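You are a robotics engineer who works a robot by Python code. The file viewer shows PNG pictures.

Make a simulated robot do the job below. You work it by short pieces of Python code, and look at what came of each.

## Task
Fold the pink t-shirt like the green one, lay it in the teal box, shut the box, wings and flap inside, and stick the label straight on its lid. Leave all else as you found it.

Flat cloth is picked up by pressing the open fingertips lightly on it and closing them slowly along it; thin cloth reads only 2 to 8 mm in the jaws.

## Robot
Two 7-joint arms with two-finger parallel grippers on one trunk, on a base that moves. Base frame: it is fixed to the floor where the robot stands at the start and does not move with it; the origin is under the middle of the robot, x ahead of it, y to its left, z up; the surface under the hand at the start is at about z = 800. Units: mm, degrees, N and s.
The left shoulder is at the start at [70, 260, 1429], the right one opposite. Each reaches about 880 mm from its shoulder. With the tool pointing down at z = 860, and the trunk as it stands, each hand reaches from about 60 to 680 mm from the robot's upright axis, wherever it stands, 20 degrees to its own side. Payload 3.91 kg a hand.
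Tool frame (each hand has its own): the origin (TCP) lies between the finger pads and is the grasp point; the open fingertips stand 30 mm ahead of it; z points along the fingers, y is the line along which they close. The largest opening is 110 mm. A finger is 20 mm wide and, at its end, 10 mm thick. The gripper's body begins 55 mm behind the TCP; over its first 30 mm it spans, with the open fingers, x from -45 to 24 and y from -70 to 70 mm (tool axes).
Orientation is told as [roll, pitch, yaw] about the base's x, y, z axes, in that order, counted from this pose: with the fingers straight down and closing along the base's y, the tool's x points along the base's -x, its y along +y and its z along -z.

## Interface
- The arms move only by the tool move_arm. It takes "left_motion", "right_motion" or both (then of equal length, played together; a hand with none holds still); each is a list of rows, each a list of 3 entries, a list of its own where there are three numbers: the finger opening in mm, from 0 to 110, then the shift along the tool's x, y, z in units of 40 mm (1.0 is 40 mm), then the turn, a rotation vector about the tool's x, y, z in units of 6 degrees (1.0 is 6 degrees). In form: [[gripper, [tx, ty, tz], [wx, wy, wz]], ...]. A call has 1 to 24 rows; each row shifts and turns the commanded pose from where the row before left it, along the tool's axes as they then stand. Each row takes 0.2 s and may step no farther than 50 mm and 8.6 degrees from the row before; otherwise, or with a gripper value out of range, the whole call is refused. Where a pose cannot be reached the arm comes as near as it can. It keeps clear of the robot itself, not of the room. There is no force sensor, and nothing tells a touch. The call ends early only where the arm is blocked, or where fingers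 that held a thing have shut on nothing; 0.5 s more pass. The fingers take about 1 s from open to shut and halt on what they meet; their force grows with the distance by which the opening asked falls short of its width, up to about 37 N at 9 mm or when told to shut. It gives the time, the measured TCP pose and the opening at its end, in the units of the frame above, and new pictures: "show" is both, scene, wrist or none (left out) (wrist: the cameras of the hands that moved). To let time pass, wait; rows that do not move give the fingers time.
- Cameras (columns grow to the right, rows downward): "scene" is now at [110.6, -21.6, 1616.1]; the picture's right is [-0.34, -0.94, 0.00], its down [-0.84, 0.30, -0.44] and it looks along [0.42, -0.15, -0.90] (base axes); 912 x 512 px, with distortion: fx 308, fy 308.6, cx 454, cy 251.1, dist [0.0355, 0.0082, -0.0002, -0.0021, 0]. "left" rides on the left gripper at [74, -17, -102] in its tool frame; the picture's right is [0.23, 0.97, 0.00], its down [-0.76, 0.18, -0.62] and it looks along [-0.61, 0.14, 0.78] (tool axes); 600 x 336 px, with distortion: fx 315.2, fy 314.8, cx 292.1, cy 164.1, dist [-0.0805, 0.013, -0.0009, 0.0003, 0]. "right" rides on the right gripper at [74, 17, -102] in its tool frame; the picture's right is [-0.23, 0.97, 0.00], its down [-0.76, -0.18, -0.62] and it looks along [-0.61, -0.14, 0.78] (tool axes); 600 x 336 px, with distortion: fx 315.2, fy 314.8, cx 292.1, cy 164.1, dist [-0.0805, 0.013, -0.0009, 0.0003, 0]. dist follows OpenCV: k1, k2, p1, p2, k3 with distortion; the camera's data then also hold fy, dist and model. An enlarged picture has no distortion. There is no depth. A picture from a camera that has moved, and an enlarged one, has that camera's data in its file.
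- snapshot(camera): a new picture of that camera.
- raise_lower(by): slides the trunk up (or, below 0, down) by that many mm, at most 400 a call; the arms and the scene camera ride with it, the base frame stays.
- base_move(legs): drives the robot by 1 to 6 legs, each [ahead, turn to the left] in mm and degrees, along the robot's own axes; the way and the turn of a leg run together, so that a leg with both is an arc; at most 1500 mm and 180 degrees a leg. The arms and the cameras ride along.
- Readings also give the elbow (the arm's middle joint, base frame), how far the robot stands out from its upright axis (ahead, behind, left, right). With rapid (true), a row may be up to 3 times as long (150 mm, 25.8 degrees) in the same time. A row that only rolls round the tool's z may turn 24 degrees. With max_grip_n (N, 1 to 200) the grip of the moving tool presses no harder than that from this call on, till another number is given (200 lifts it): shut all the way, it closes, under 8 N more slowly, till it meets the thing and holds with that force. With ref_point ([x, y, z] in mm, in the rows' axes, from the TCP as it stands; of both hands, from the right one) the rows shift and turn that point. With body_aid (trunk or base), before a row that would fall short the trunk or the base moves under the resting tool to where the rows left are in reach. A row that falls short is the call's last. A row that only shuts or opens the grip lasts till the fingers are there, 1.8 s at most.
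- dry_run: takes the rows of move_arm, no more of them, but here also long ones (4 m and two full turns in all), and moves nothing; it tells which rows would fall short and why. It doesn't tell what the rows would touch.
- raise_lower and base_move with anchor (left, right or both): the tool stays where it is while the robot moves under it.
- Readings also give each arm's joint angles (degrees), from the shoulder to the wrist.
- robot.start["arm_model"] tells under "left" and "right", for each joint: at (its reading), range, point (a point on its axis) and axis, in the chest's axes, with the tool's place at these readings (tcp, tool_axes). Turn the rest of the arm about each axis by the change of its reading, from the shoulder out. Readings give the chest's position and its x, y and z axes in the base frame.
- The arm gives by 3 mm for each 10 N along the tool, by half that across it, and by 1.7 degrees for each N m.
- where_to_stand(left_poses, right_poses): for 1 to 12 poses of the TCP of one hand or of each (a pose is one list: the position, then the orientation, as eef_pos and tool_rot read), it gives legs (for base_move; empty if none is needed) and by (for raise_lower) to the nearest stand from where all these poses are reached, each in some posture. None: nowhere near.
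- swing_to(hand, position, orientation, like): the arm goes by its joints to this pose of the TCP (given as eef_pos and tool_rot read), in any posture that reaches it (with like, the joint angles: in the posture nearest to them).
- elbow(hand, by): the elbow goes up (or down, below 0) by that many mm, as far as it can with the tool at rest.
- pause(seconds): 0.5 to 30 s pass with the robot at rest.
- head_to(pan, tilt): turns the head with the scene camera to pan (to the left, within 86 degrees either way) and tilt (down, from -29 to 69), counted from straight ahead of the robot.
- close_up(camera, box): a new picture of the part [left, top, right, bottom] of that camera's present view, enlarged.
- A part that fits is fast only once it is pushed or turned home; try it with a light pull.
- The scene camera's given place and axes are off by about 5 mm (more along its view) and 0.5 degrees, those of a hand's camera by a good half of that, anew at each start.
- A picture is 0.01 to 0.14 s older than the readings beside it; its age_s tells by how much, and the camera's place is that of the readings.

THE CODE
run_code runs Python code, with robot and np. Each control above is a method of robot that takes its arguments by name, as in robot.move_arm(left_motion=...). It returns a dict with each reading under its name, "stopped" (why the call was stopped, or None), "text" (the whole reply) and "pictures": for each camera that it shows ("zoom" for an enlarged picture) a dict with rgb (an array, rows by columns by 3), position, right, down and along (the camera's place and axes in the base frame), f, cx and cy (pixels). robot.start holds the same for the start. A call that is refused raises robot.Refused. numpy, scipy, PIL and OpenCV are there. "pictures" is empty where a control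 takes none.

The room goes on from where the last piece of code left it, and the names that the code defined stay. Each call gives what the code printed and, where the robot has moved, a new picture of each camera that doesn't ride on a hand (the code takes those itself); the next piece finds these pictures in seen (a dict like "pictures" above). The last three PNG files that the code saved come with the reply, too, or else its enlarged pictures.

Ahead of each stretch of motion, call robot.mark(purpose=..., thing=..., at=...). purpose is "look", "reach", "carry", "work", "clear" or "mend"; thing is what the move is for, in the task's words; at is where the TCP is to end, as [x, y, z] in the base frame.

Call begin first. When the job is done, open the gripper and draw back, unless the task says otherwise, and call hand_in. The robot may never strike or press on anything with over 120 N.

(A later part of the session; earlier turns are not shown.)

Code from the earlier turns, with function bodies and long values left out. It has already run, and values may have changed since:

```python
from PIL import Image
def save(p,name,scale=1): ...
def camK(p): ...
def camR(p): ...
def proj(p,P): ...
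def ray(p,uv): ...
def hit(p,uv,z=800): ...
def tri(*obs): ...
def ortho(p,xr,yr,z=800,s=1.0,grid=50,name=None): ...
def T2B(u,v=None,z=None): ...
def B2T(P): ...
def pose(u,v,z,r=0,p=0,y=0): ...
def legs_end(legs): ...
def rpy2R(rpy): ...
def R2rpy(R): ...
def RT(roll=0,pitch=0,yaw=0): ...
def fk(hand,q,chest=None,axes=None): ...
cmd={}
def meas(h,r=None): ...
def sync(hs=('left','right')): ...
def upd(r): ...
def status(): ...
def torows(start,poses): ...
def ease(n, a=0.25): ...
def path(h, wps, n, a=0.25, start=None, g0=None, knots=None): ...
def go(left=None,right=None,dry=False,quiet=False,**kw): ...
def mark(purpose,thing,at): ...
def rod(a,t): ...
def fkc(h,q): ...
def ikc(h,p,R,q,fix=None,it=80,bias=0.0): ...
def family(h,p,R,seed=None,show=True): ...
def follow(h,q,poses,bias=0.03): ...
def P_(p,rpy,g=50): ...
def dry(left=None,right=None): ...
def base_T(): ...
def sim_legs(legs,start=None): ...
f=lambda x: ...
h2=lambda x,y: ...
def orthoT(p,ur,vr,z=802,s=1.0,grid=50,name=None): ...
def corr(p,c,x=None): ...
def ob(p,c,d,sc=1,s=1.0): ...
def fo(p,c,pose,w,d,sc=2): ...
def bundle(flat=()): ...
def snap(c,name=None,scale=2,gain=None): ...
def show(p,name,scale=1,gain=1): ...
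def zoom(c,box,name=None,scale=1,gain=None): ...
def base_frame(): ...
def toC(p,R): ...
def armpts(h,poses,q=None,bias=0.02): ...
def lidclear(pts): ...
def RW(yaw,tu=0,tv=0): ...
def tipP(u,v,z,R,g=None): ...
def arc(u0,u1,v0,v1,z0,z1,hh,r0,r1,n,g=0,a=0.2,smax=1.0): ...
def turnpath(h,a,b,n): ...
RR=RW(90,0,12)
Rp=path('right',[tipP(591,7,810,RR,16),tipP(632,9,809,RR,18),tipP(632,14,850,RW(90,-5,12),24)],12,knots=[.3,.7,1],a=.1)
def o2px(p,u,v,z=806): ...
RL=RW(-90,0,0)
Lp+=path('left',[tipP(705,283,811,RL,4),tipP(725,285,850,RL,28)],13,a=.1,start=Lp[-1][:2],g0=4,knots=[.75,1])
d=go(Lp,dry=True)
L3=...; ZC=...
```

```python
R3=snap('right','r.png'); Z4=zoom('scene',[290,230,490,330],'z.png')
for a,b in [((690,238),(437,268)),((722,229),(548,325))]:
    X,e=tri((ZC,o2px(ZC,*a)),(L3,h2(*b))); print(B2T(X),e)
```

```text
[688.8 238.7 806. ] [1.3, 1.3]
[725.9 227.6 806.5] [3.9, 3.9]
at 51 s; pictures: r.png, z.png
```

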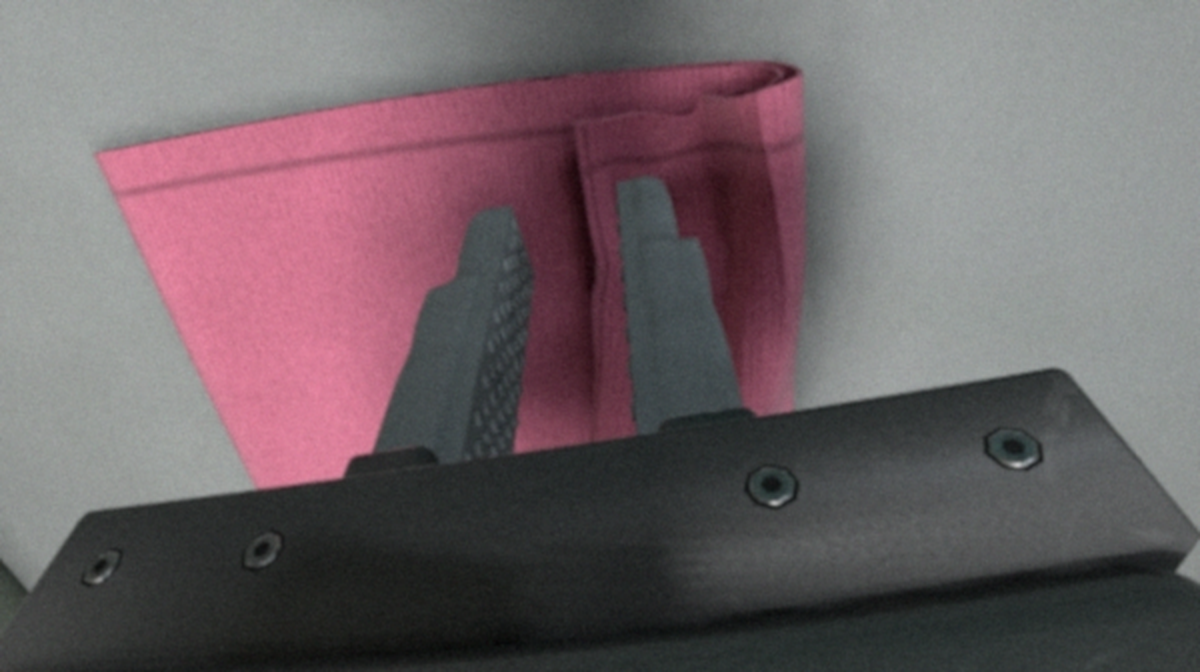

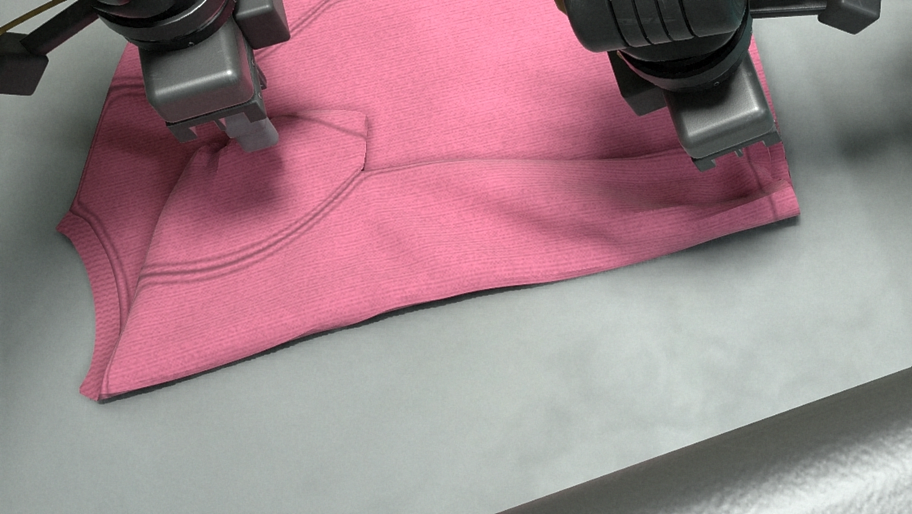

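```python
def spreadP(yaw,far,v,g,z=800.8): 
    tu=np.degrees(np.arctan(2.8/(g+8))); return tipP(far-g/2,v,z,RW(yaw,tu,0),g)
Lp=path('left',[tipP(668,378,835,RW(-90,2.7),50),spreadP(-90,690,383,50,812),spreadP(-90,690,383,50)],11,knots=[.6,.8,1])
Rp=path('right',[tipP(660,165,838,RW(90,2.7),50),spreadP(90,687,170,50,812),spreadP(90,687,170,50)],11,knots=[.6,.8,1])
Lp+=[Lp[-1]]+[spreadP(-90,690,383,g) for g in np.linspace(50,98,9)[1:]]
Rp+=[Rp[-1]]+[spreadP(90,687,170,g) for g in np.linspace(50,102,9)[1:]]
d=go(Lp,Rp,dry=True); print([lidclear(p) for q,e,p in armpts('right',Rp)])
if 'every row' in d['text']:
    mark('mend','pink t-shirt',Lp[-1][0]); go(Lp,Rp)
    L3=snap('left','l.png');R3=snap('right','r.png')
    ZC=zoom('scene',[270,180,520,370]); orthoT(ZC,(480,920),(-80,480),806,2,20,'o.png');
```

```text
DRY {'left': (np.float64(26.3), np.float64(0.5)), 'right': (np.float64(36.7), np.float64(2.6))} every row is in reach
[35, 44, 59, 76, 92, 102, 113, 128, 136, 142, 144, 144, 133, 126, 121, 116, 112, 109, 106, 103]
left T [642.1 382.6 833.7] rpy [ -1.1   0.  -90. ] w 97.7 err [ 0.3 -0.4  1.5] q [  61.8   21.5 -111.9   69.8  -51.7  -13.3   47.9] elb [ 543.6  531.9 1248. ]
right T [636.9 171.1 833.7] rpy [ 1.2  0.  90. ] w 102.5 err [0.1 1.1 1.5] q [  59.2  -12.  -114.8   42.7  -57.    -7.4   59.8] elb [ 543.8    4.6 1232. ]
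base [165.6 156. ] 0.8 chest z 1429.6 t 55.2 stopped None
at 55 s; pictures: scene, l.png, r.png, o.png
```

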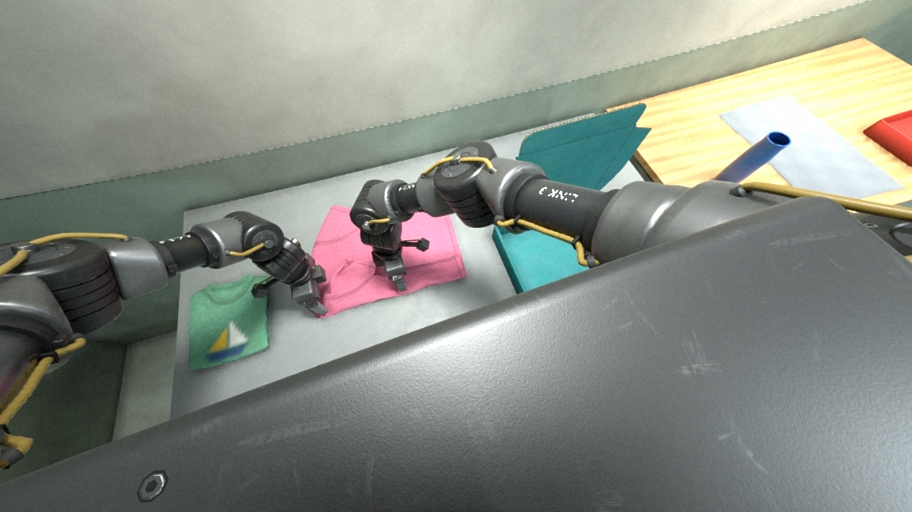

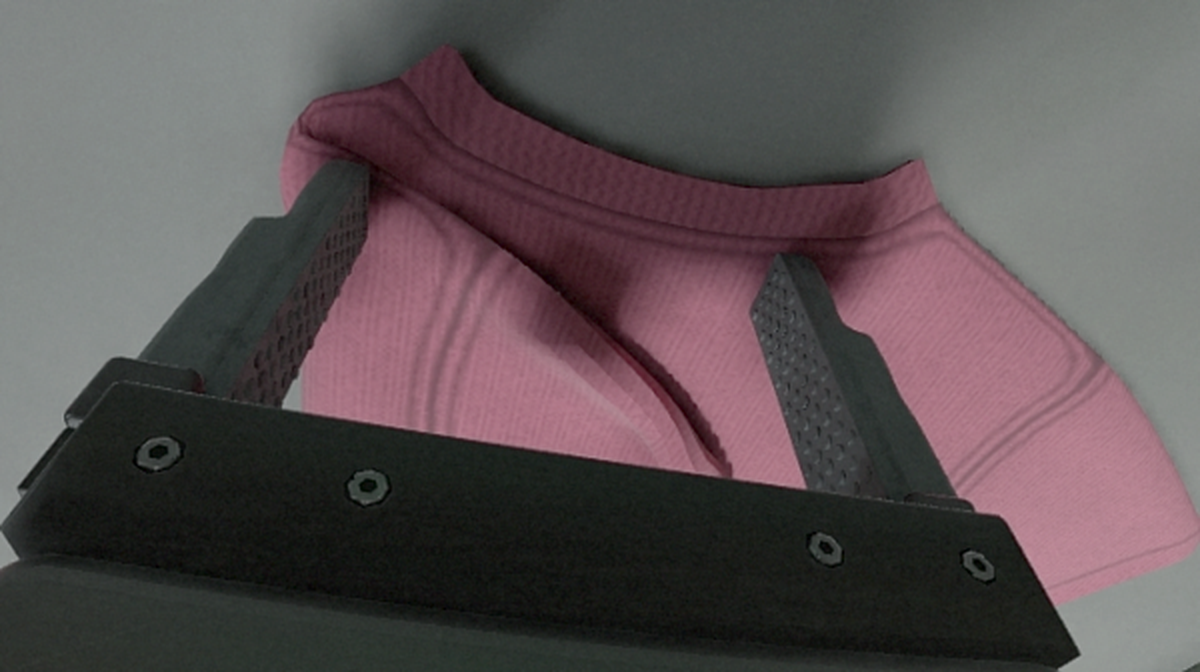

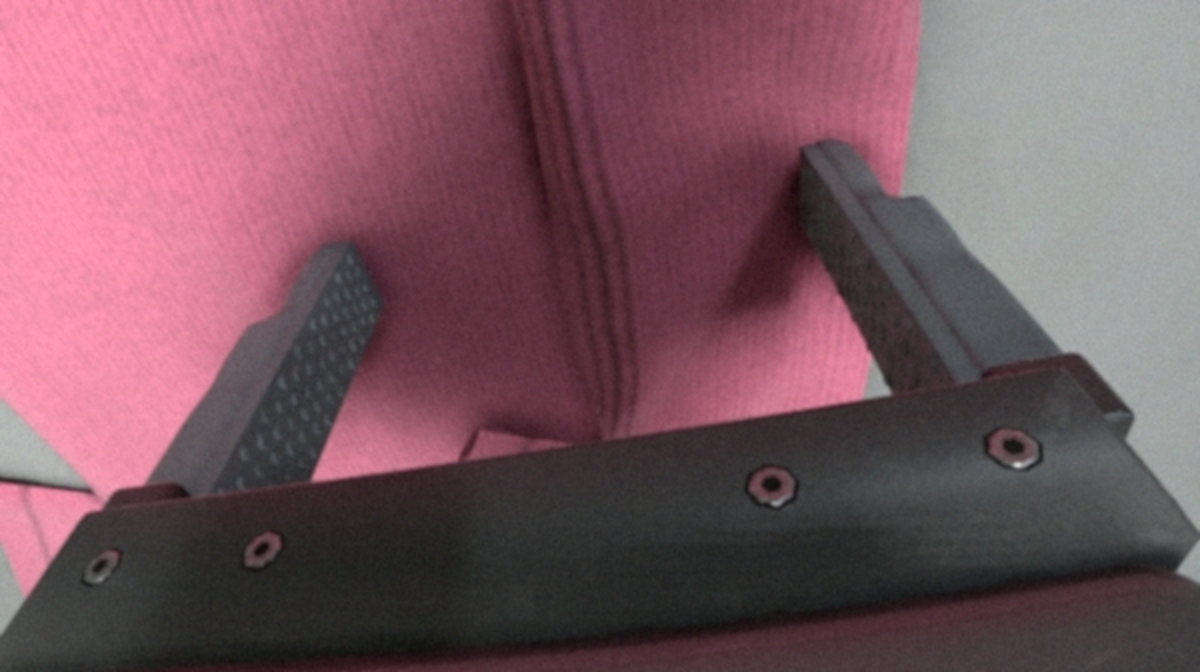

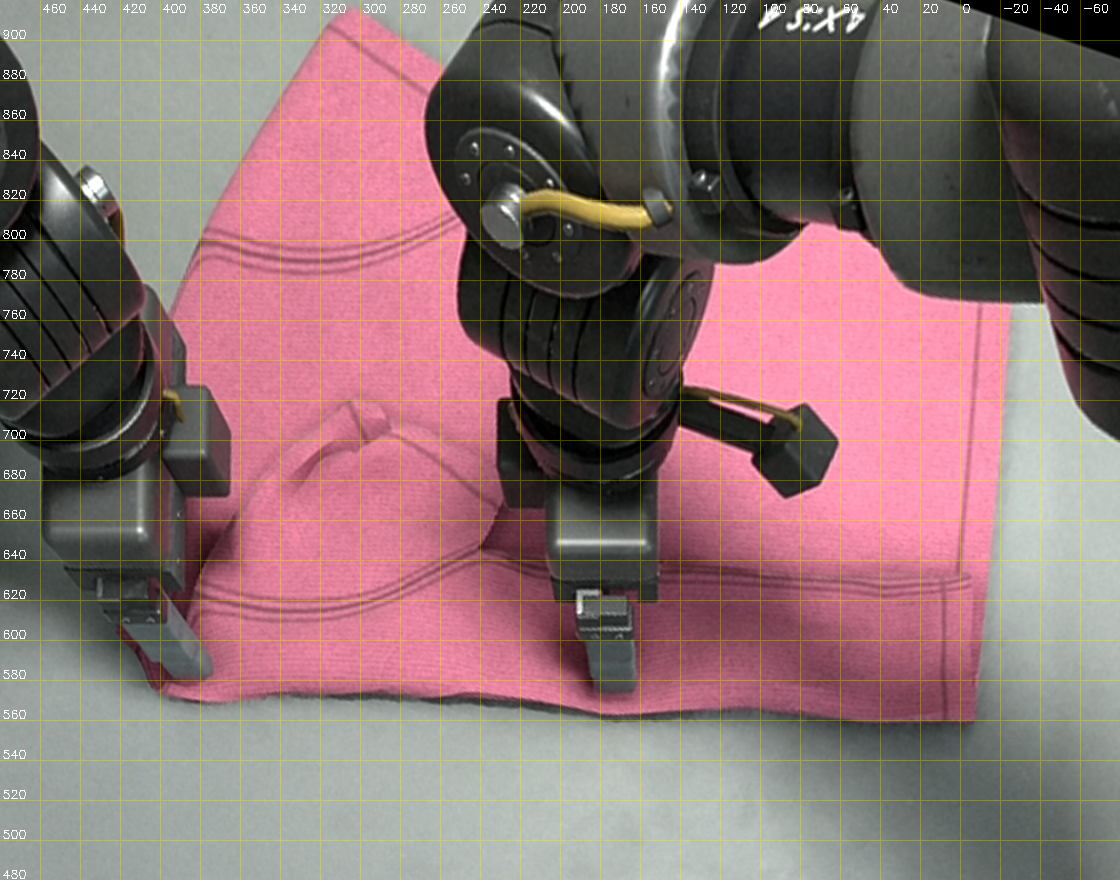

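```python
Lp=path('left',[tipP(642,383,830,RW(-90,1),98),tipP(700,320,870,RW(-90,0),30)],8,knots=[.35,1])
Rp=path('right',[tipP(637,170,830,RW(90,1),102),tipP(637,120,870,RW(90,0,10),28)],8,knots=[.35,1])
mark('clear','pink t-shirt',Lp[-1][0]); go(Lp,Rp)
ZC=zoom('scene',[270,170,520,370]); orthoT(ZC,(520,960),(-80,480),805,2,20,'o.png');
def simarm(h,poses,du=0,dv=0,dz=0,q=None,bias=0.02):
    off=T2B(du,dv,dz)
    out=armpts(h,[(P[0]-off,P[1]) for P in poses],q,bias)
    return [(q,e,p+[du,dv,dz]) for q,e,p in out]
for tv,vv in((10,10),(20,20),(25,30)):
    st=(cmd['right'][0]+T2B(145,0,0),cmd['right'][1])
    Rr=path('right',[tipP(782,vv,800,RW(90,0,tv),28)],6,start=st)+arc(770,698,vv,vv,801,812,30,(90,0,tv),(90,-15,tv),8)+[tipP(650,vv,812,RW(90,-15,tv),18)]
    o=simarm('right',Rr,145); print(tv,vv,[lidclear(p) for q,e,p in o],max(e for q,e,p in o),o[-1][0],o[-1][2][3])
```

```text
left T [699.9 320.1 900.1] rpy [  0.1  -0.2 -90. ] w 30.0 err [-0.1  0.1  0.1] q [  69.4   13.6 -109.4   66.   -59.7   -8.8   52.7] elb [ 577.4  480.6 1287. ]
right T [637.3 125.5 902. ] rpy [ 0.1  9.8 90.1] w 27.8 err [0.3 0.3 0.7] q [  67.9   -7.2 -113.1   61.3  -71.7  -12.9   73.2] elb [ 577.4  -25.4 1277. ]
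base [165.5 156. ] 0.8 chest z 1428.1 t 57.3 stopped None
10 10 [66, 51, 36, 22, 9, 3, 1, 5, 5, 3, -4, -14, -26, -31, -45] 0.0005132493216373595 [  52.2   10.7 -114.8   97.   -77.4  -55.4   98.1] [ 674.4 -143.3 1186.7]
20 20 [70, 61, 53, 45, 37, 33, 24, 20, 18, 15, 13, 10, 7, 6, 17] 0.00022098397178330187 [  56.7   -3.7 -126.8   88.3  -83.4  -42.2  113.9] [ 687.3  -51.6 1206.3]
25 30 [72, 68, 65, 63, 64, 65, 51, 42, 37, 37, 40, 39, 38, 38, 55] 0.0006703857772918479 [  57.8  -10.9 -132.3   82.4  -83.7  -34.1  117. ] [ 682.2   -6.9 1214.8]
at 57 s; pictures: scene, o.png
```

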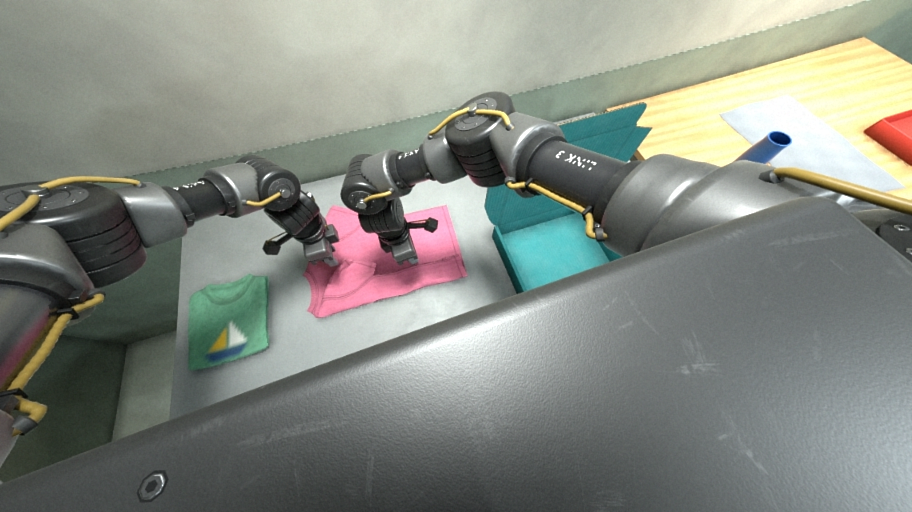

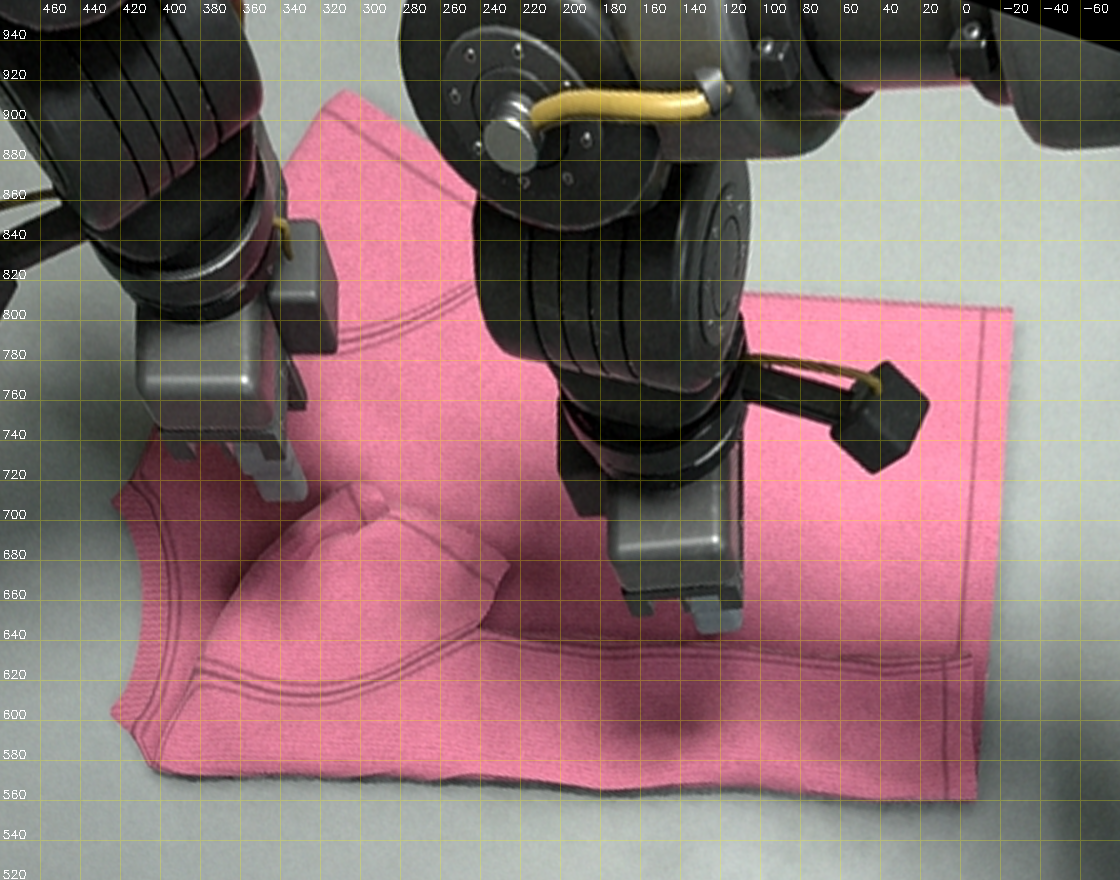

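```python
mark('reach','pink t-shirt',T2B(870,284,860))
r=upd(robot.base_move(legs=[[145,-0.8]])); sync(); status()
Lp=path('left',[tipP(870,284,830,RW(-122,0,0),34)],8); Rp=path('right',[tipP(785,25,830,RW(88,0,22),28)],8)
d=go(Lp,Rp,dry=True); print([lidclear(p) for q,e,p in armpts('right',Rp)])
if 'every row' in d['text']:
    go(Lp,Rp)
    L3=snap('left','l.png');R3=snap('right','r.png')
    Image.fromarray(np.hstack([orthoT(L3,(720,960),(160,420),803,2.5,20),orthoT(R3,(660,900),(-100,160),803,2.5,20)])).save('o.png')
```

```text
left T [846.5 313.5 900.5] rpy [  0.2  -0.2 -90.8] w 30.0 err [0. 0. 0.] q [  69.4   13.6 -109.4   66.1  -59.7   -8.9   52.7] elb [ 727.2  476.1 1286. ]
right T [780.4 119.3 902.3] rpy [ 0.1  9.8 89.2] w 27.8 err [0. 0. 0.] q [  67.8   -7.1 -113.1   61.5  -71.7  -13.    73.3] elb [ 720.2  -30.2 1277. ]
base [312.7 157. ] 0.2 chest z 1428.2 t 59.4 stopped None
DRY {'left': (np.float64(8.4), np.float64(4.7)), 'right': (np.float64(14.0), np.float64(1.9))} every row is in reach
[69, 66, 63, 59, 56, 52, 49, 47]
left T [870.6 284.1 859.6] rpy [   0.     0.  -122.1] w 32.9 err [ 0.6  0.1 -0.4] q [  67.4    2.1 -120.4   46.7  -52.1    2.8   19.8] elb [ 723.8  402.  1268. ]
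right T [785.6  36.2 861.5] rpy [-0.8 21.8 88. ] w 27.8 err [ 0.6 -0.  -0.3] q [  63.7   -6.7 -119.6   52.6  -74.2  -15.2   69.8] elb [ 707.8  -34.8 1249. ]
base [312.6 157. ] 0.2 chest z 1428.1 t 61.4 stopped None
at 61 s; pictures: scene, l.png, r.png, o.png
```

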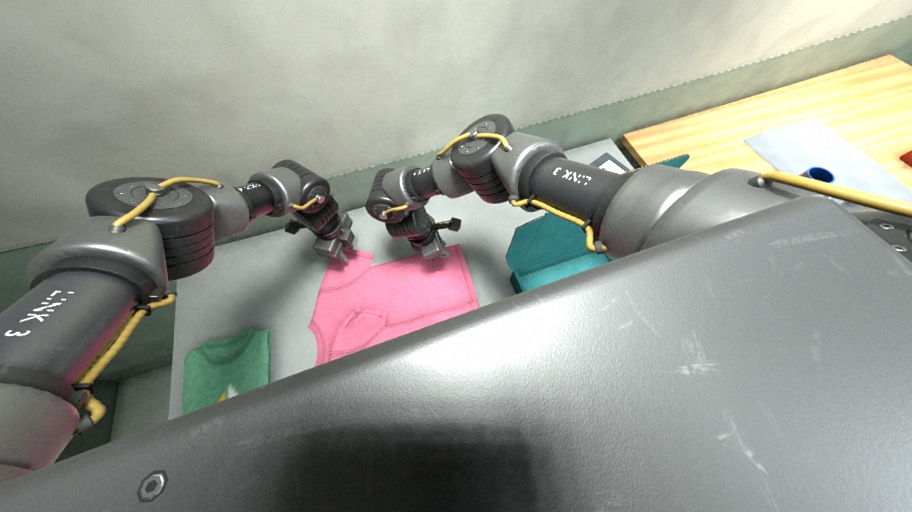

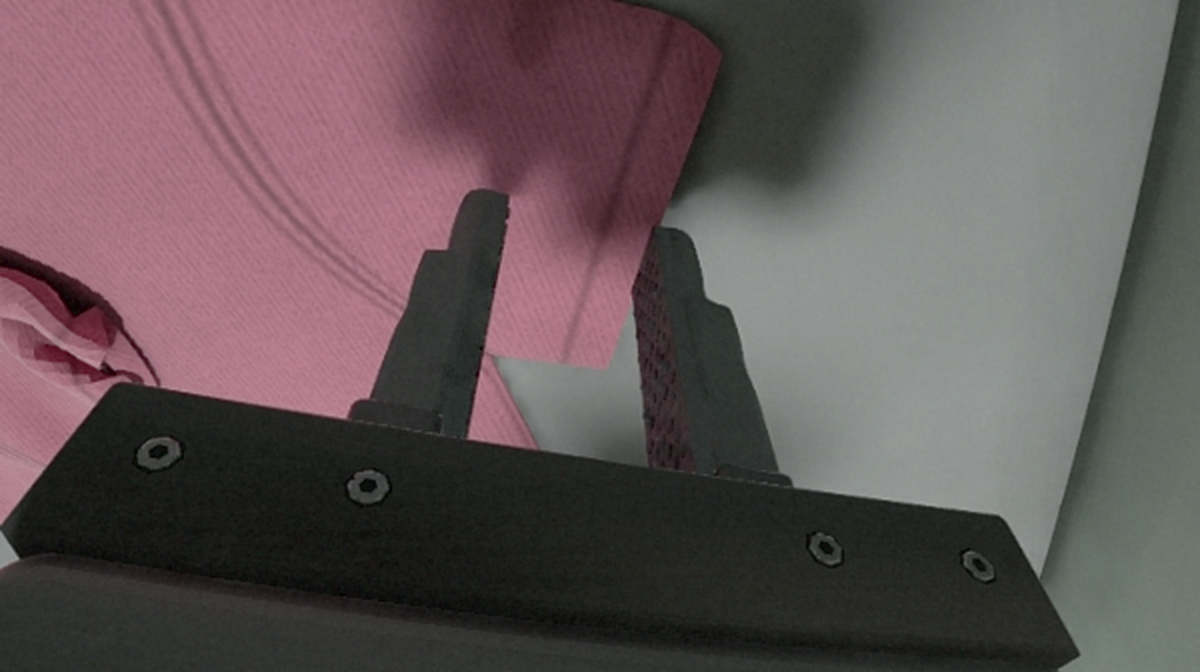

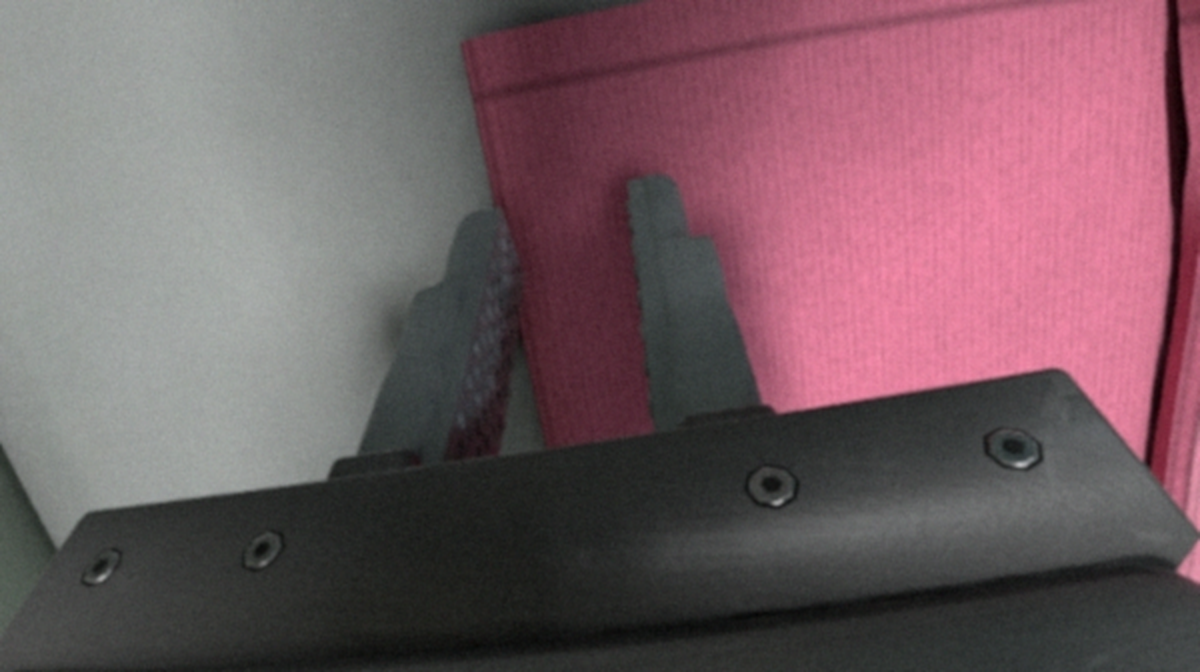

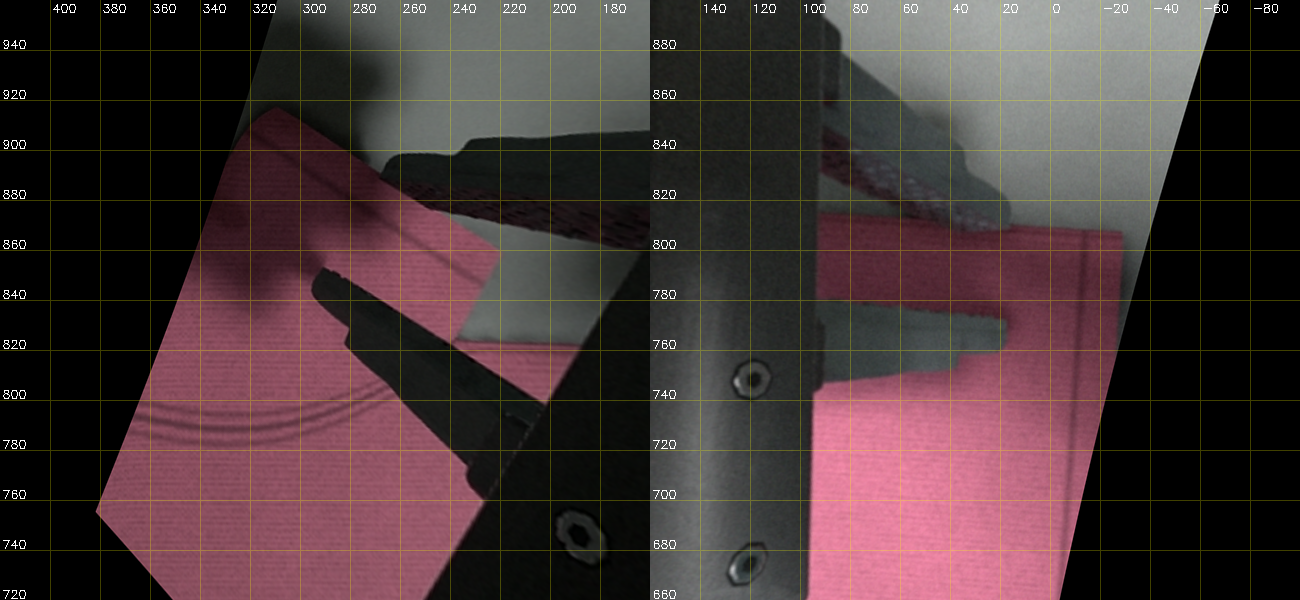

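```python
RL=RW(-123);RR=RW(88,0,22)
Lp=path('left',[tipP(871,288,810,RL,35),tipP(871,288,799.5,RL,35)],6,knots=[.6,1]); Rp=path('right',[tipP(788,20,810,RR,28),tipP(788,20,799.3,RR,28)],6,knots=[.6,1])
Lp+=[Lp[-1]];Rp+=[Rp[-1]]
Lp+=path('left',[tipP(861,294.5,799.5,RL,0)],8,a=0,start=Lp[-1][:2],g0=35); Rp+=path('right',[tipP(777,20,799.3,RR,0)],8,a=0,start=Rp[-1][:2],g0=28)
mark('reach','pink t-shirt',Lp[-1][0]); go(Lp+[Lp[-1]],Rp+[Rp[-1]])
L3=snap('left','l.png');R3=snap('right','r.png')
ZC=zoom('scene',[280,220,500,380]); orthoT(ZC,(580,960),(-80,480),805,2,20,'o.png');
```

```text
left T [863.3 292.9 832.6] rpy [   0.3   -0.1 -123.3] w 5.2 err [ 2.3 -1.6  3.1] q [  64.1    1.4 -121.9   41.9  -49.2    4.    16.2] elb [ 713.4  397.9 1248. ]
right T [777.8  32.2 833.4] rpy [-1.  22.1 87.8] w 3.3 err [0.8 0.9 2.5] q [  60.    -8.1 -121.3   46.3  -71.2  -15.4   66.6] elb [ 693.7  -25.4 1229. ]
base [312.6 157. ] 0.2 chest z 1428.2 t 64.9 stopped None
at 66 s; pictures: scene, l.png, r.png, o.png
```

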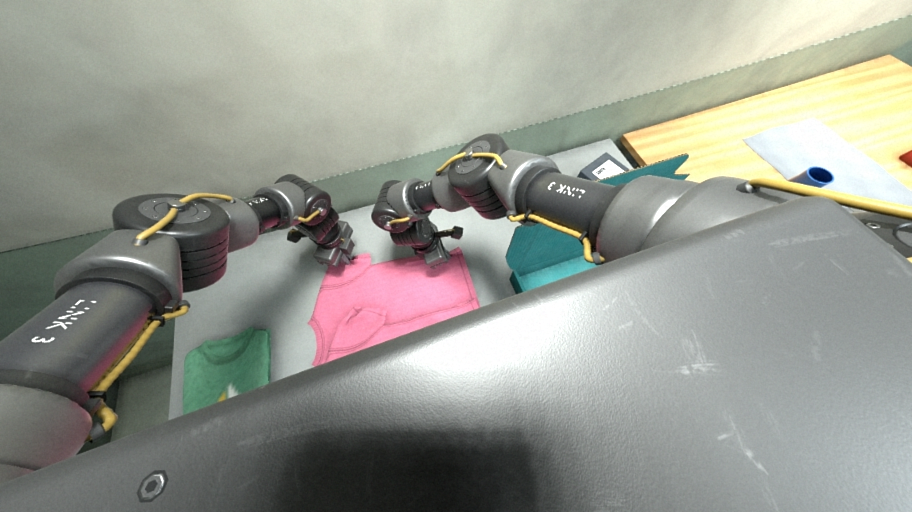

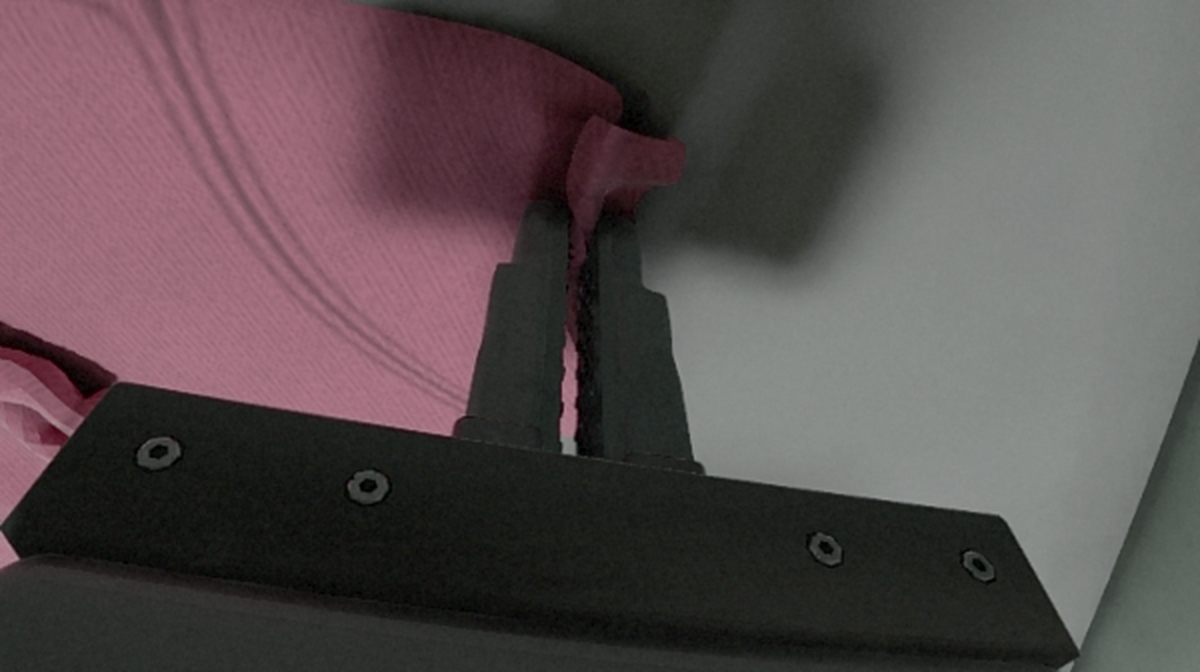

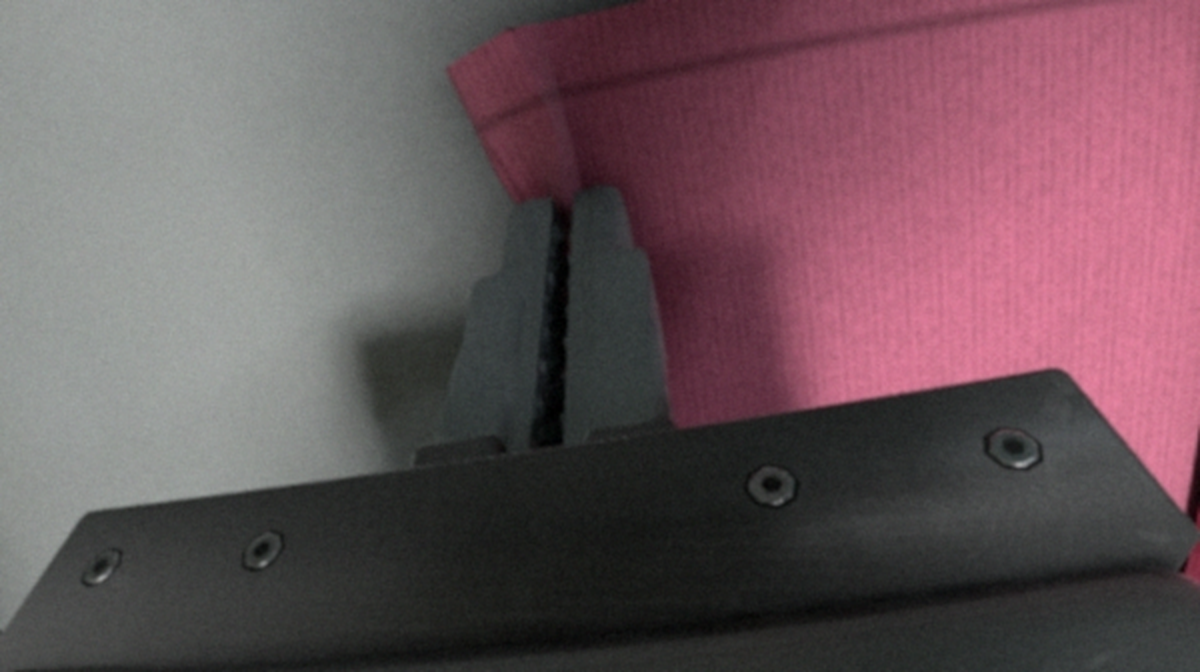

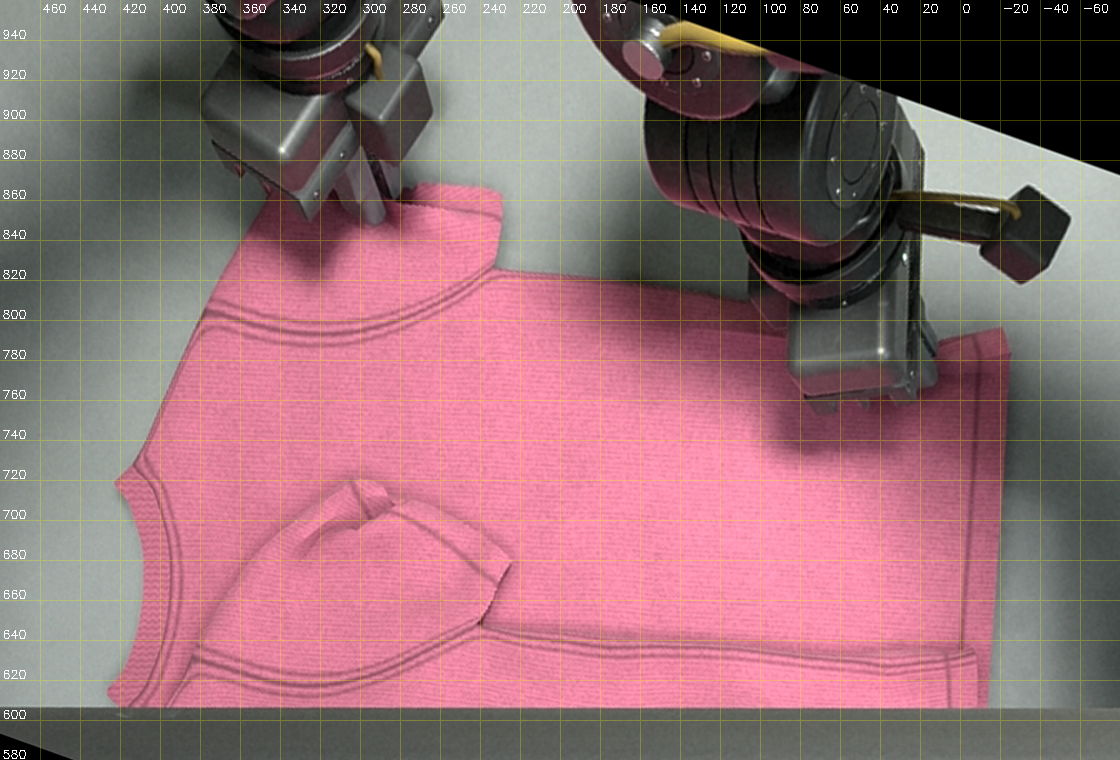

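```python
LA=arc(861,660,294.5,305,801,818,88,(-123,0,0),(-66,-20,0),20); RA=arc(777,707,20,24,801,812,29,(88,0,22),(88,-12,24),20)
d=go(LA,RA,dry=True); o=armpts('right',RA); print([lidclear(p) for q,e,p in o],o[-1][2][3])
if 'every row' in d['text'] and min(lidclear(p) for q,e,p in o)>18:
    mark('work','pink t-shirt',LA[-1][0]); go(LA,RA)
    L3=snap('left','l.png');R3=snap('right','r.png')
    ZC=zoom('scene',[280,220,500,380]); orthoT(ZC,(580,860),(-80,480),807,2,20,'o.png');
```

```text
DRY {'left': (np.float64(18.3), np.float64(3.5)), 'right': (np.float64(6.5), np.float64(0.7))} every row is in reach
[43, 40, 37, 34, 32, 30, 28, 27, 27, 26, 26, 27, 27, 27, 27, 27, 26, 26, 26, 25] [ 687.   -46.2 1215.4]
left T [650.9 305.6 849.6] rpy [ 18.1  -7.8 -67.3] w 4.4 err [1.2 0.6 0.1] q [  52.8   21.9 -117.   104.7  -48.   -62.3   95.1] elb [ 659.3  529.8 1199. ]
right T [702.2  36.9 843.8] rpy [-13.6  23.1  82.6] w 3.3 err [ 0.9  0.7 -0.2] q [  59.9   -6.8 -126.5   73.4  -77.9  -31.7   99.5] elb [ 693.7  -35.6 1226. ]
base [312.6 157. ] 0.2 chest z 1428.7 t 72.2 stopped None
at 72 s; pictures: scene, l.png, r.png, o.png
```

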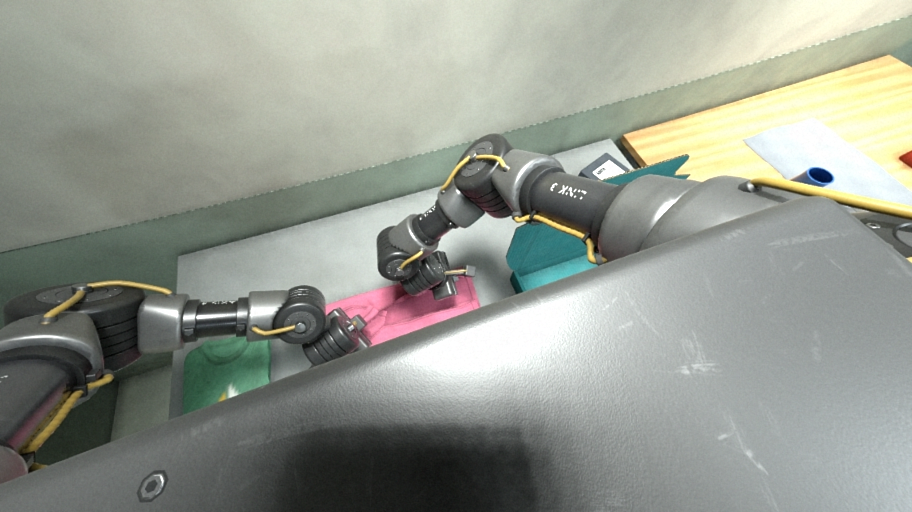

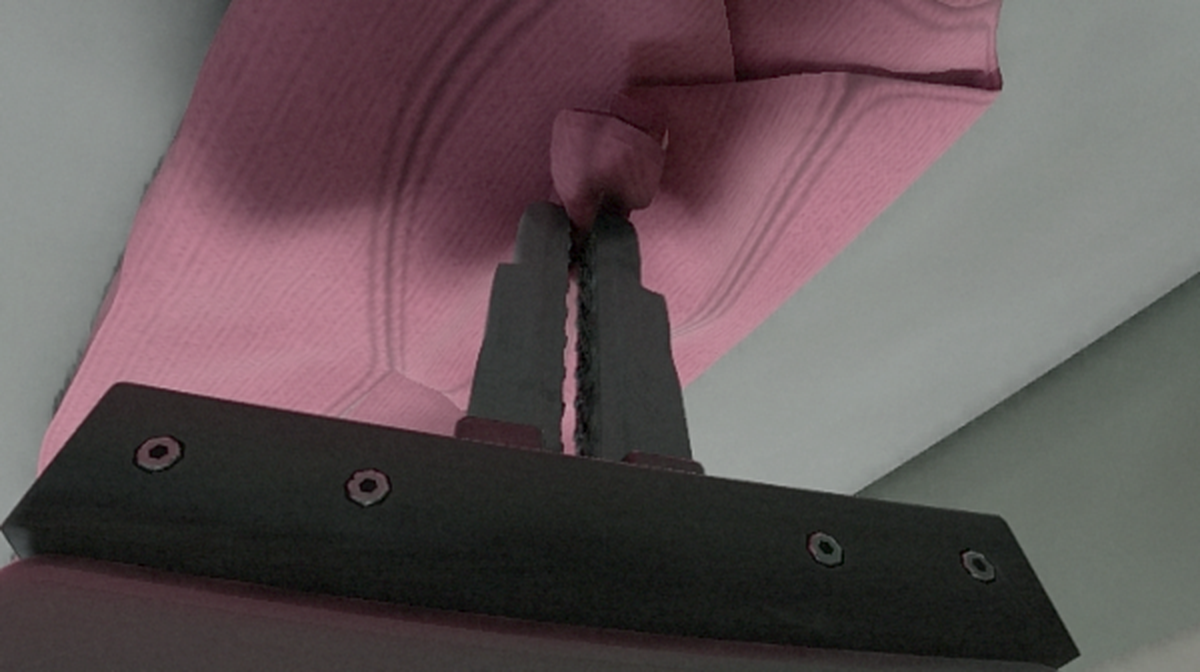

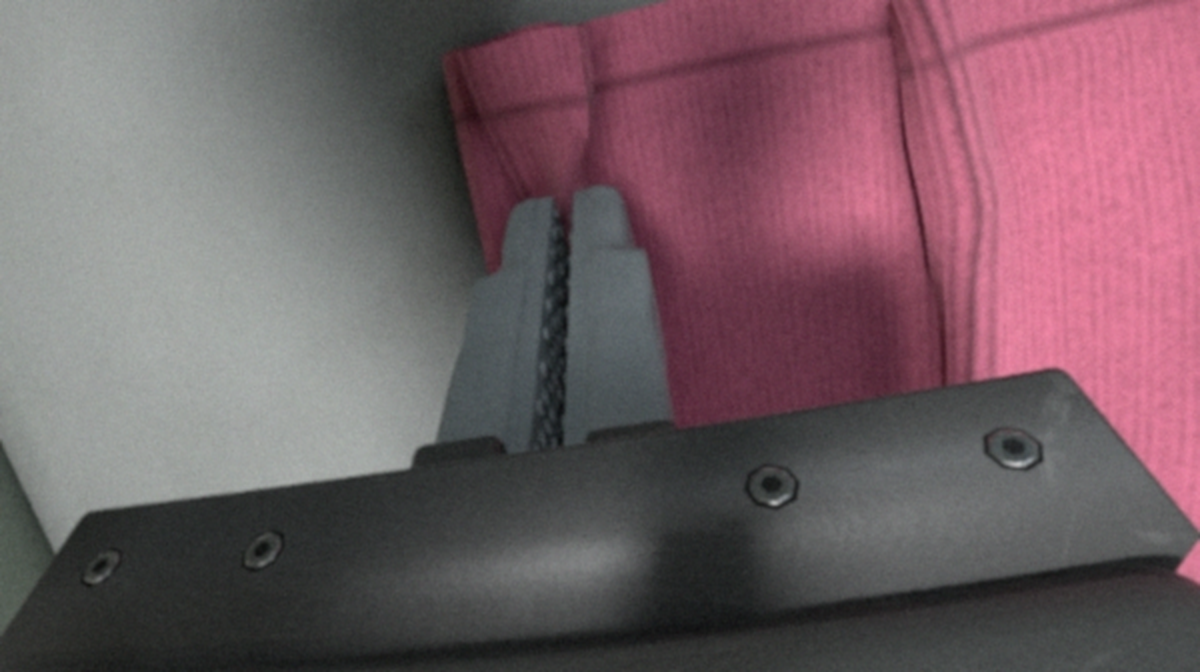

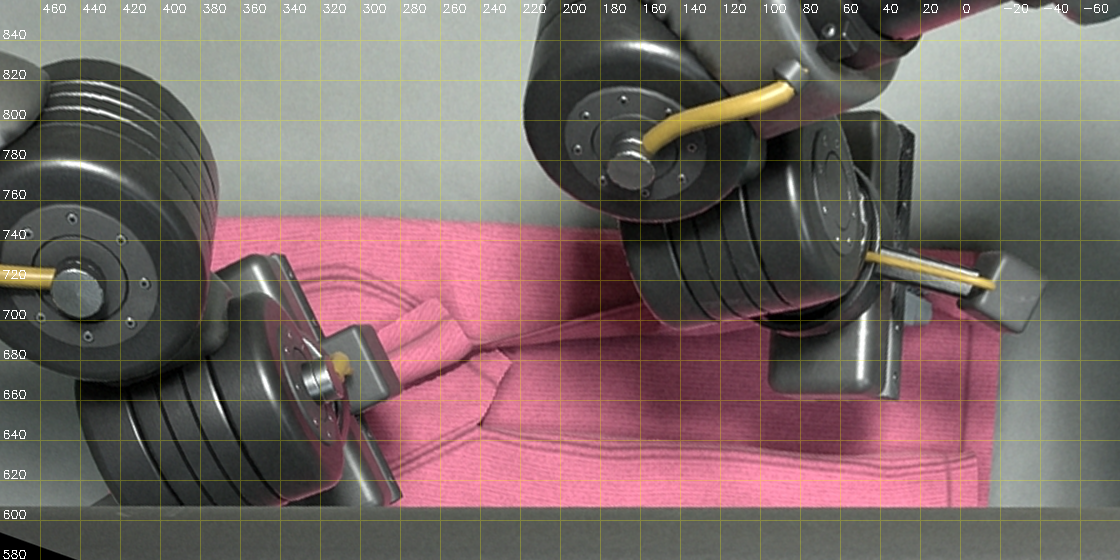

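```python
RL=RW(-66,-10,0);RR=RW(88,-6,24)
Lp=path('left',[tipP(651,301,817,RW(-66,-17,0),16),tipP(612,284,819,RL,18),tipP(600,279,860,RW(-66,-5,0),24)],13,knots=[.25,.7,1],a=.1)
Rp=path('right',[tipP(698,24,810,RW(88,-10,24),16),tipP(660,26,810,RR,18),tipP(652,40,860,RW(88,-3,24),24)],13,knots=[.25,.7,1],a=.1)
d=go(Lp,Rp,dry=True); o=armpts('right',Rp); print([lidclear(p) for q,e,p in o],o[-1][2][3])
if 'every row' in d['text'] and min(lidclear(p) for q,e,p in o)>12:
    mark('clear','pink t-shirt',Lp[-1][0]); go(Lp,Rp)
    L3=snap('left','l.png');R3=snap('right','r.png')
    ZC=zoom('scene',[280,220,500,380]); orthoT(ZC,(580,860),(-80,480),807,2,20,'o.png');
```

```text
DRY {'left': (np.float64(15.1), np.float64(1.4)), 'right': (np.float64(19.3), np.float64(0.8))} every row is in reach
[35, 33, 31, 29, 28, 27, 27, 27, 27, 30, 39, 54, 63] [ 709.5  -24.  1258.5]
left T [598.  280.  891.4] rpy [  4.6  -1.9 -66.1] w 22.6 err [ 0.7  1.  -0.3] q [  57.6   14.8 -115.   112.4  -71.8  -46.5  122.2] elb [ 687.8  484.5 1217. ]
right T [651.3  52.2 891.9] rpy [-4.4 23.9 86.5] w 24.1 err [ 0.8 -0.  -0.7] q [  68.4  -11.  -131.5   88.8  -77.9  -17.1  111.7] elb [ 714.1  -10.1 1274. ]
base [312.6 157. ] 0.2 chest z 1428.0 t 75.3 stopped None
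at 75 s; pictures: scene, l.png, r.png, o.png
```

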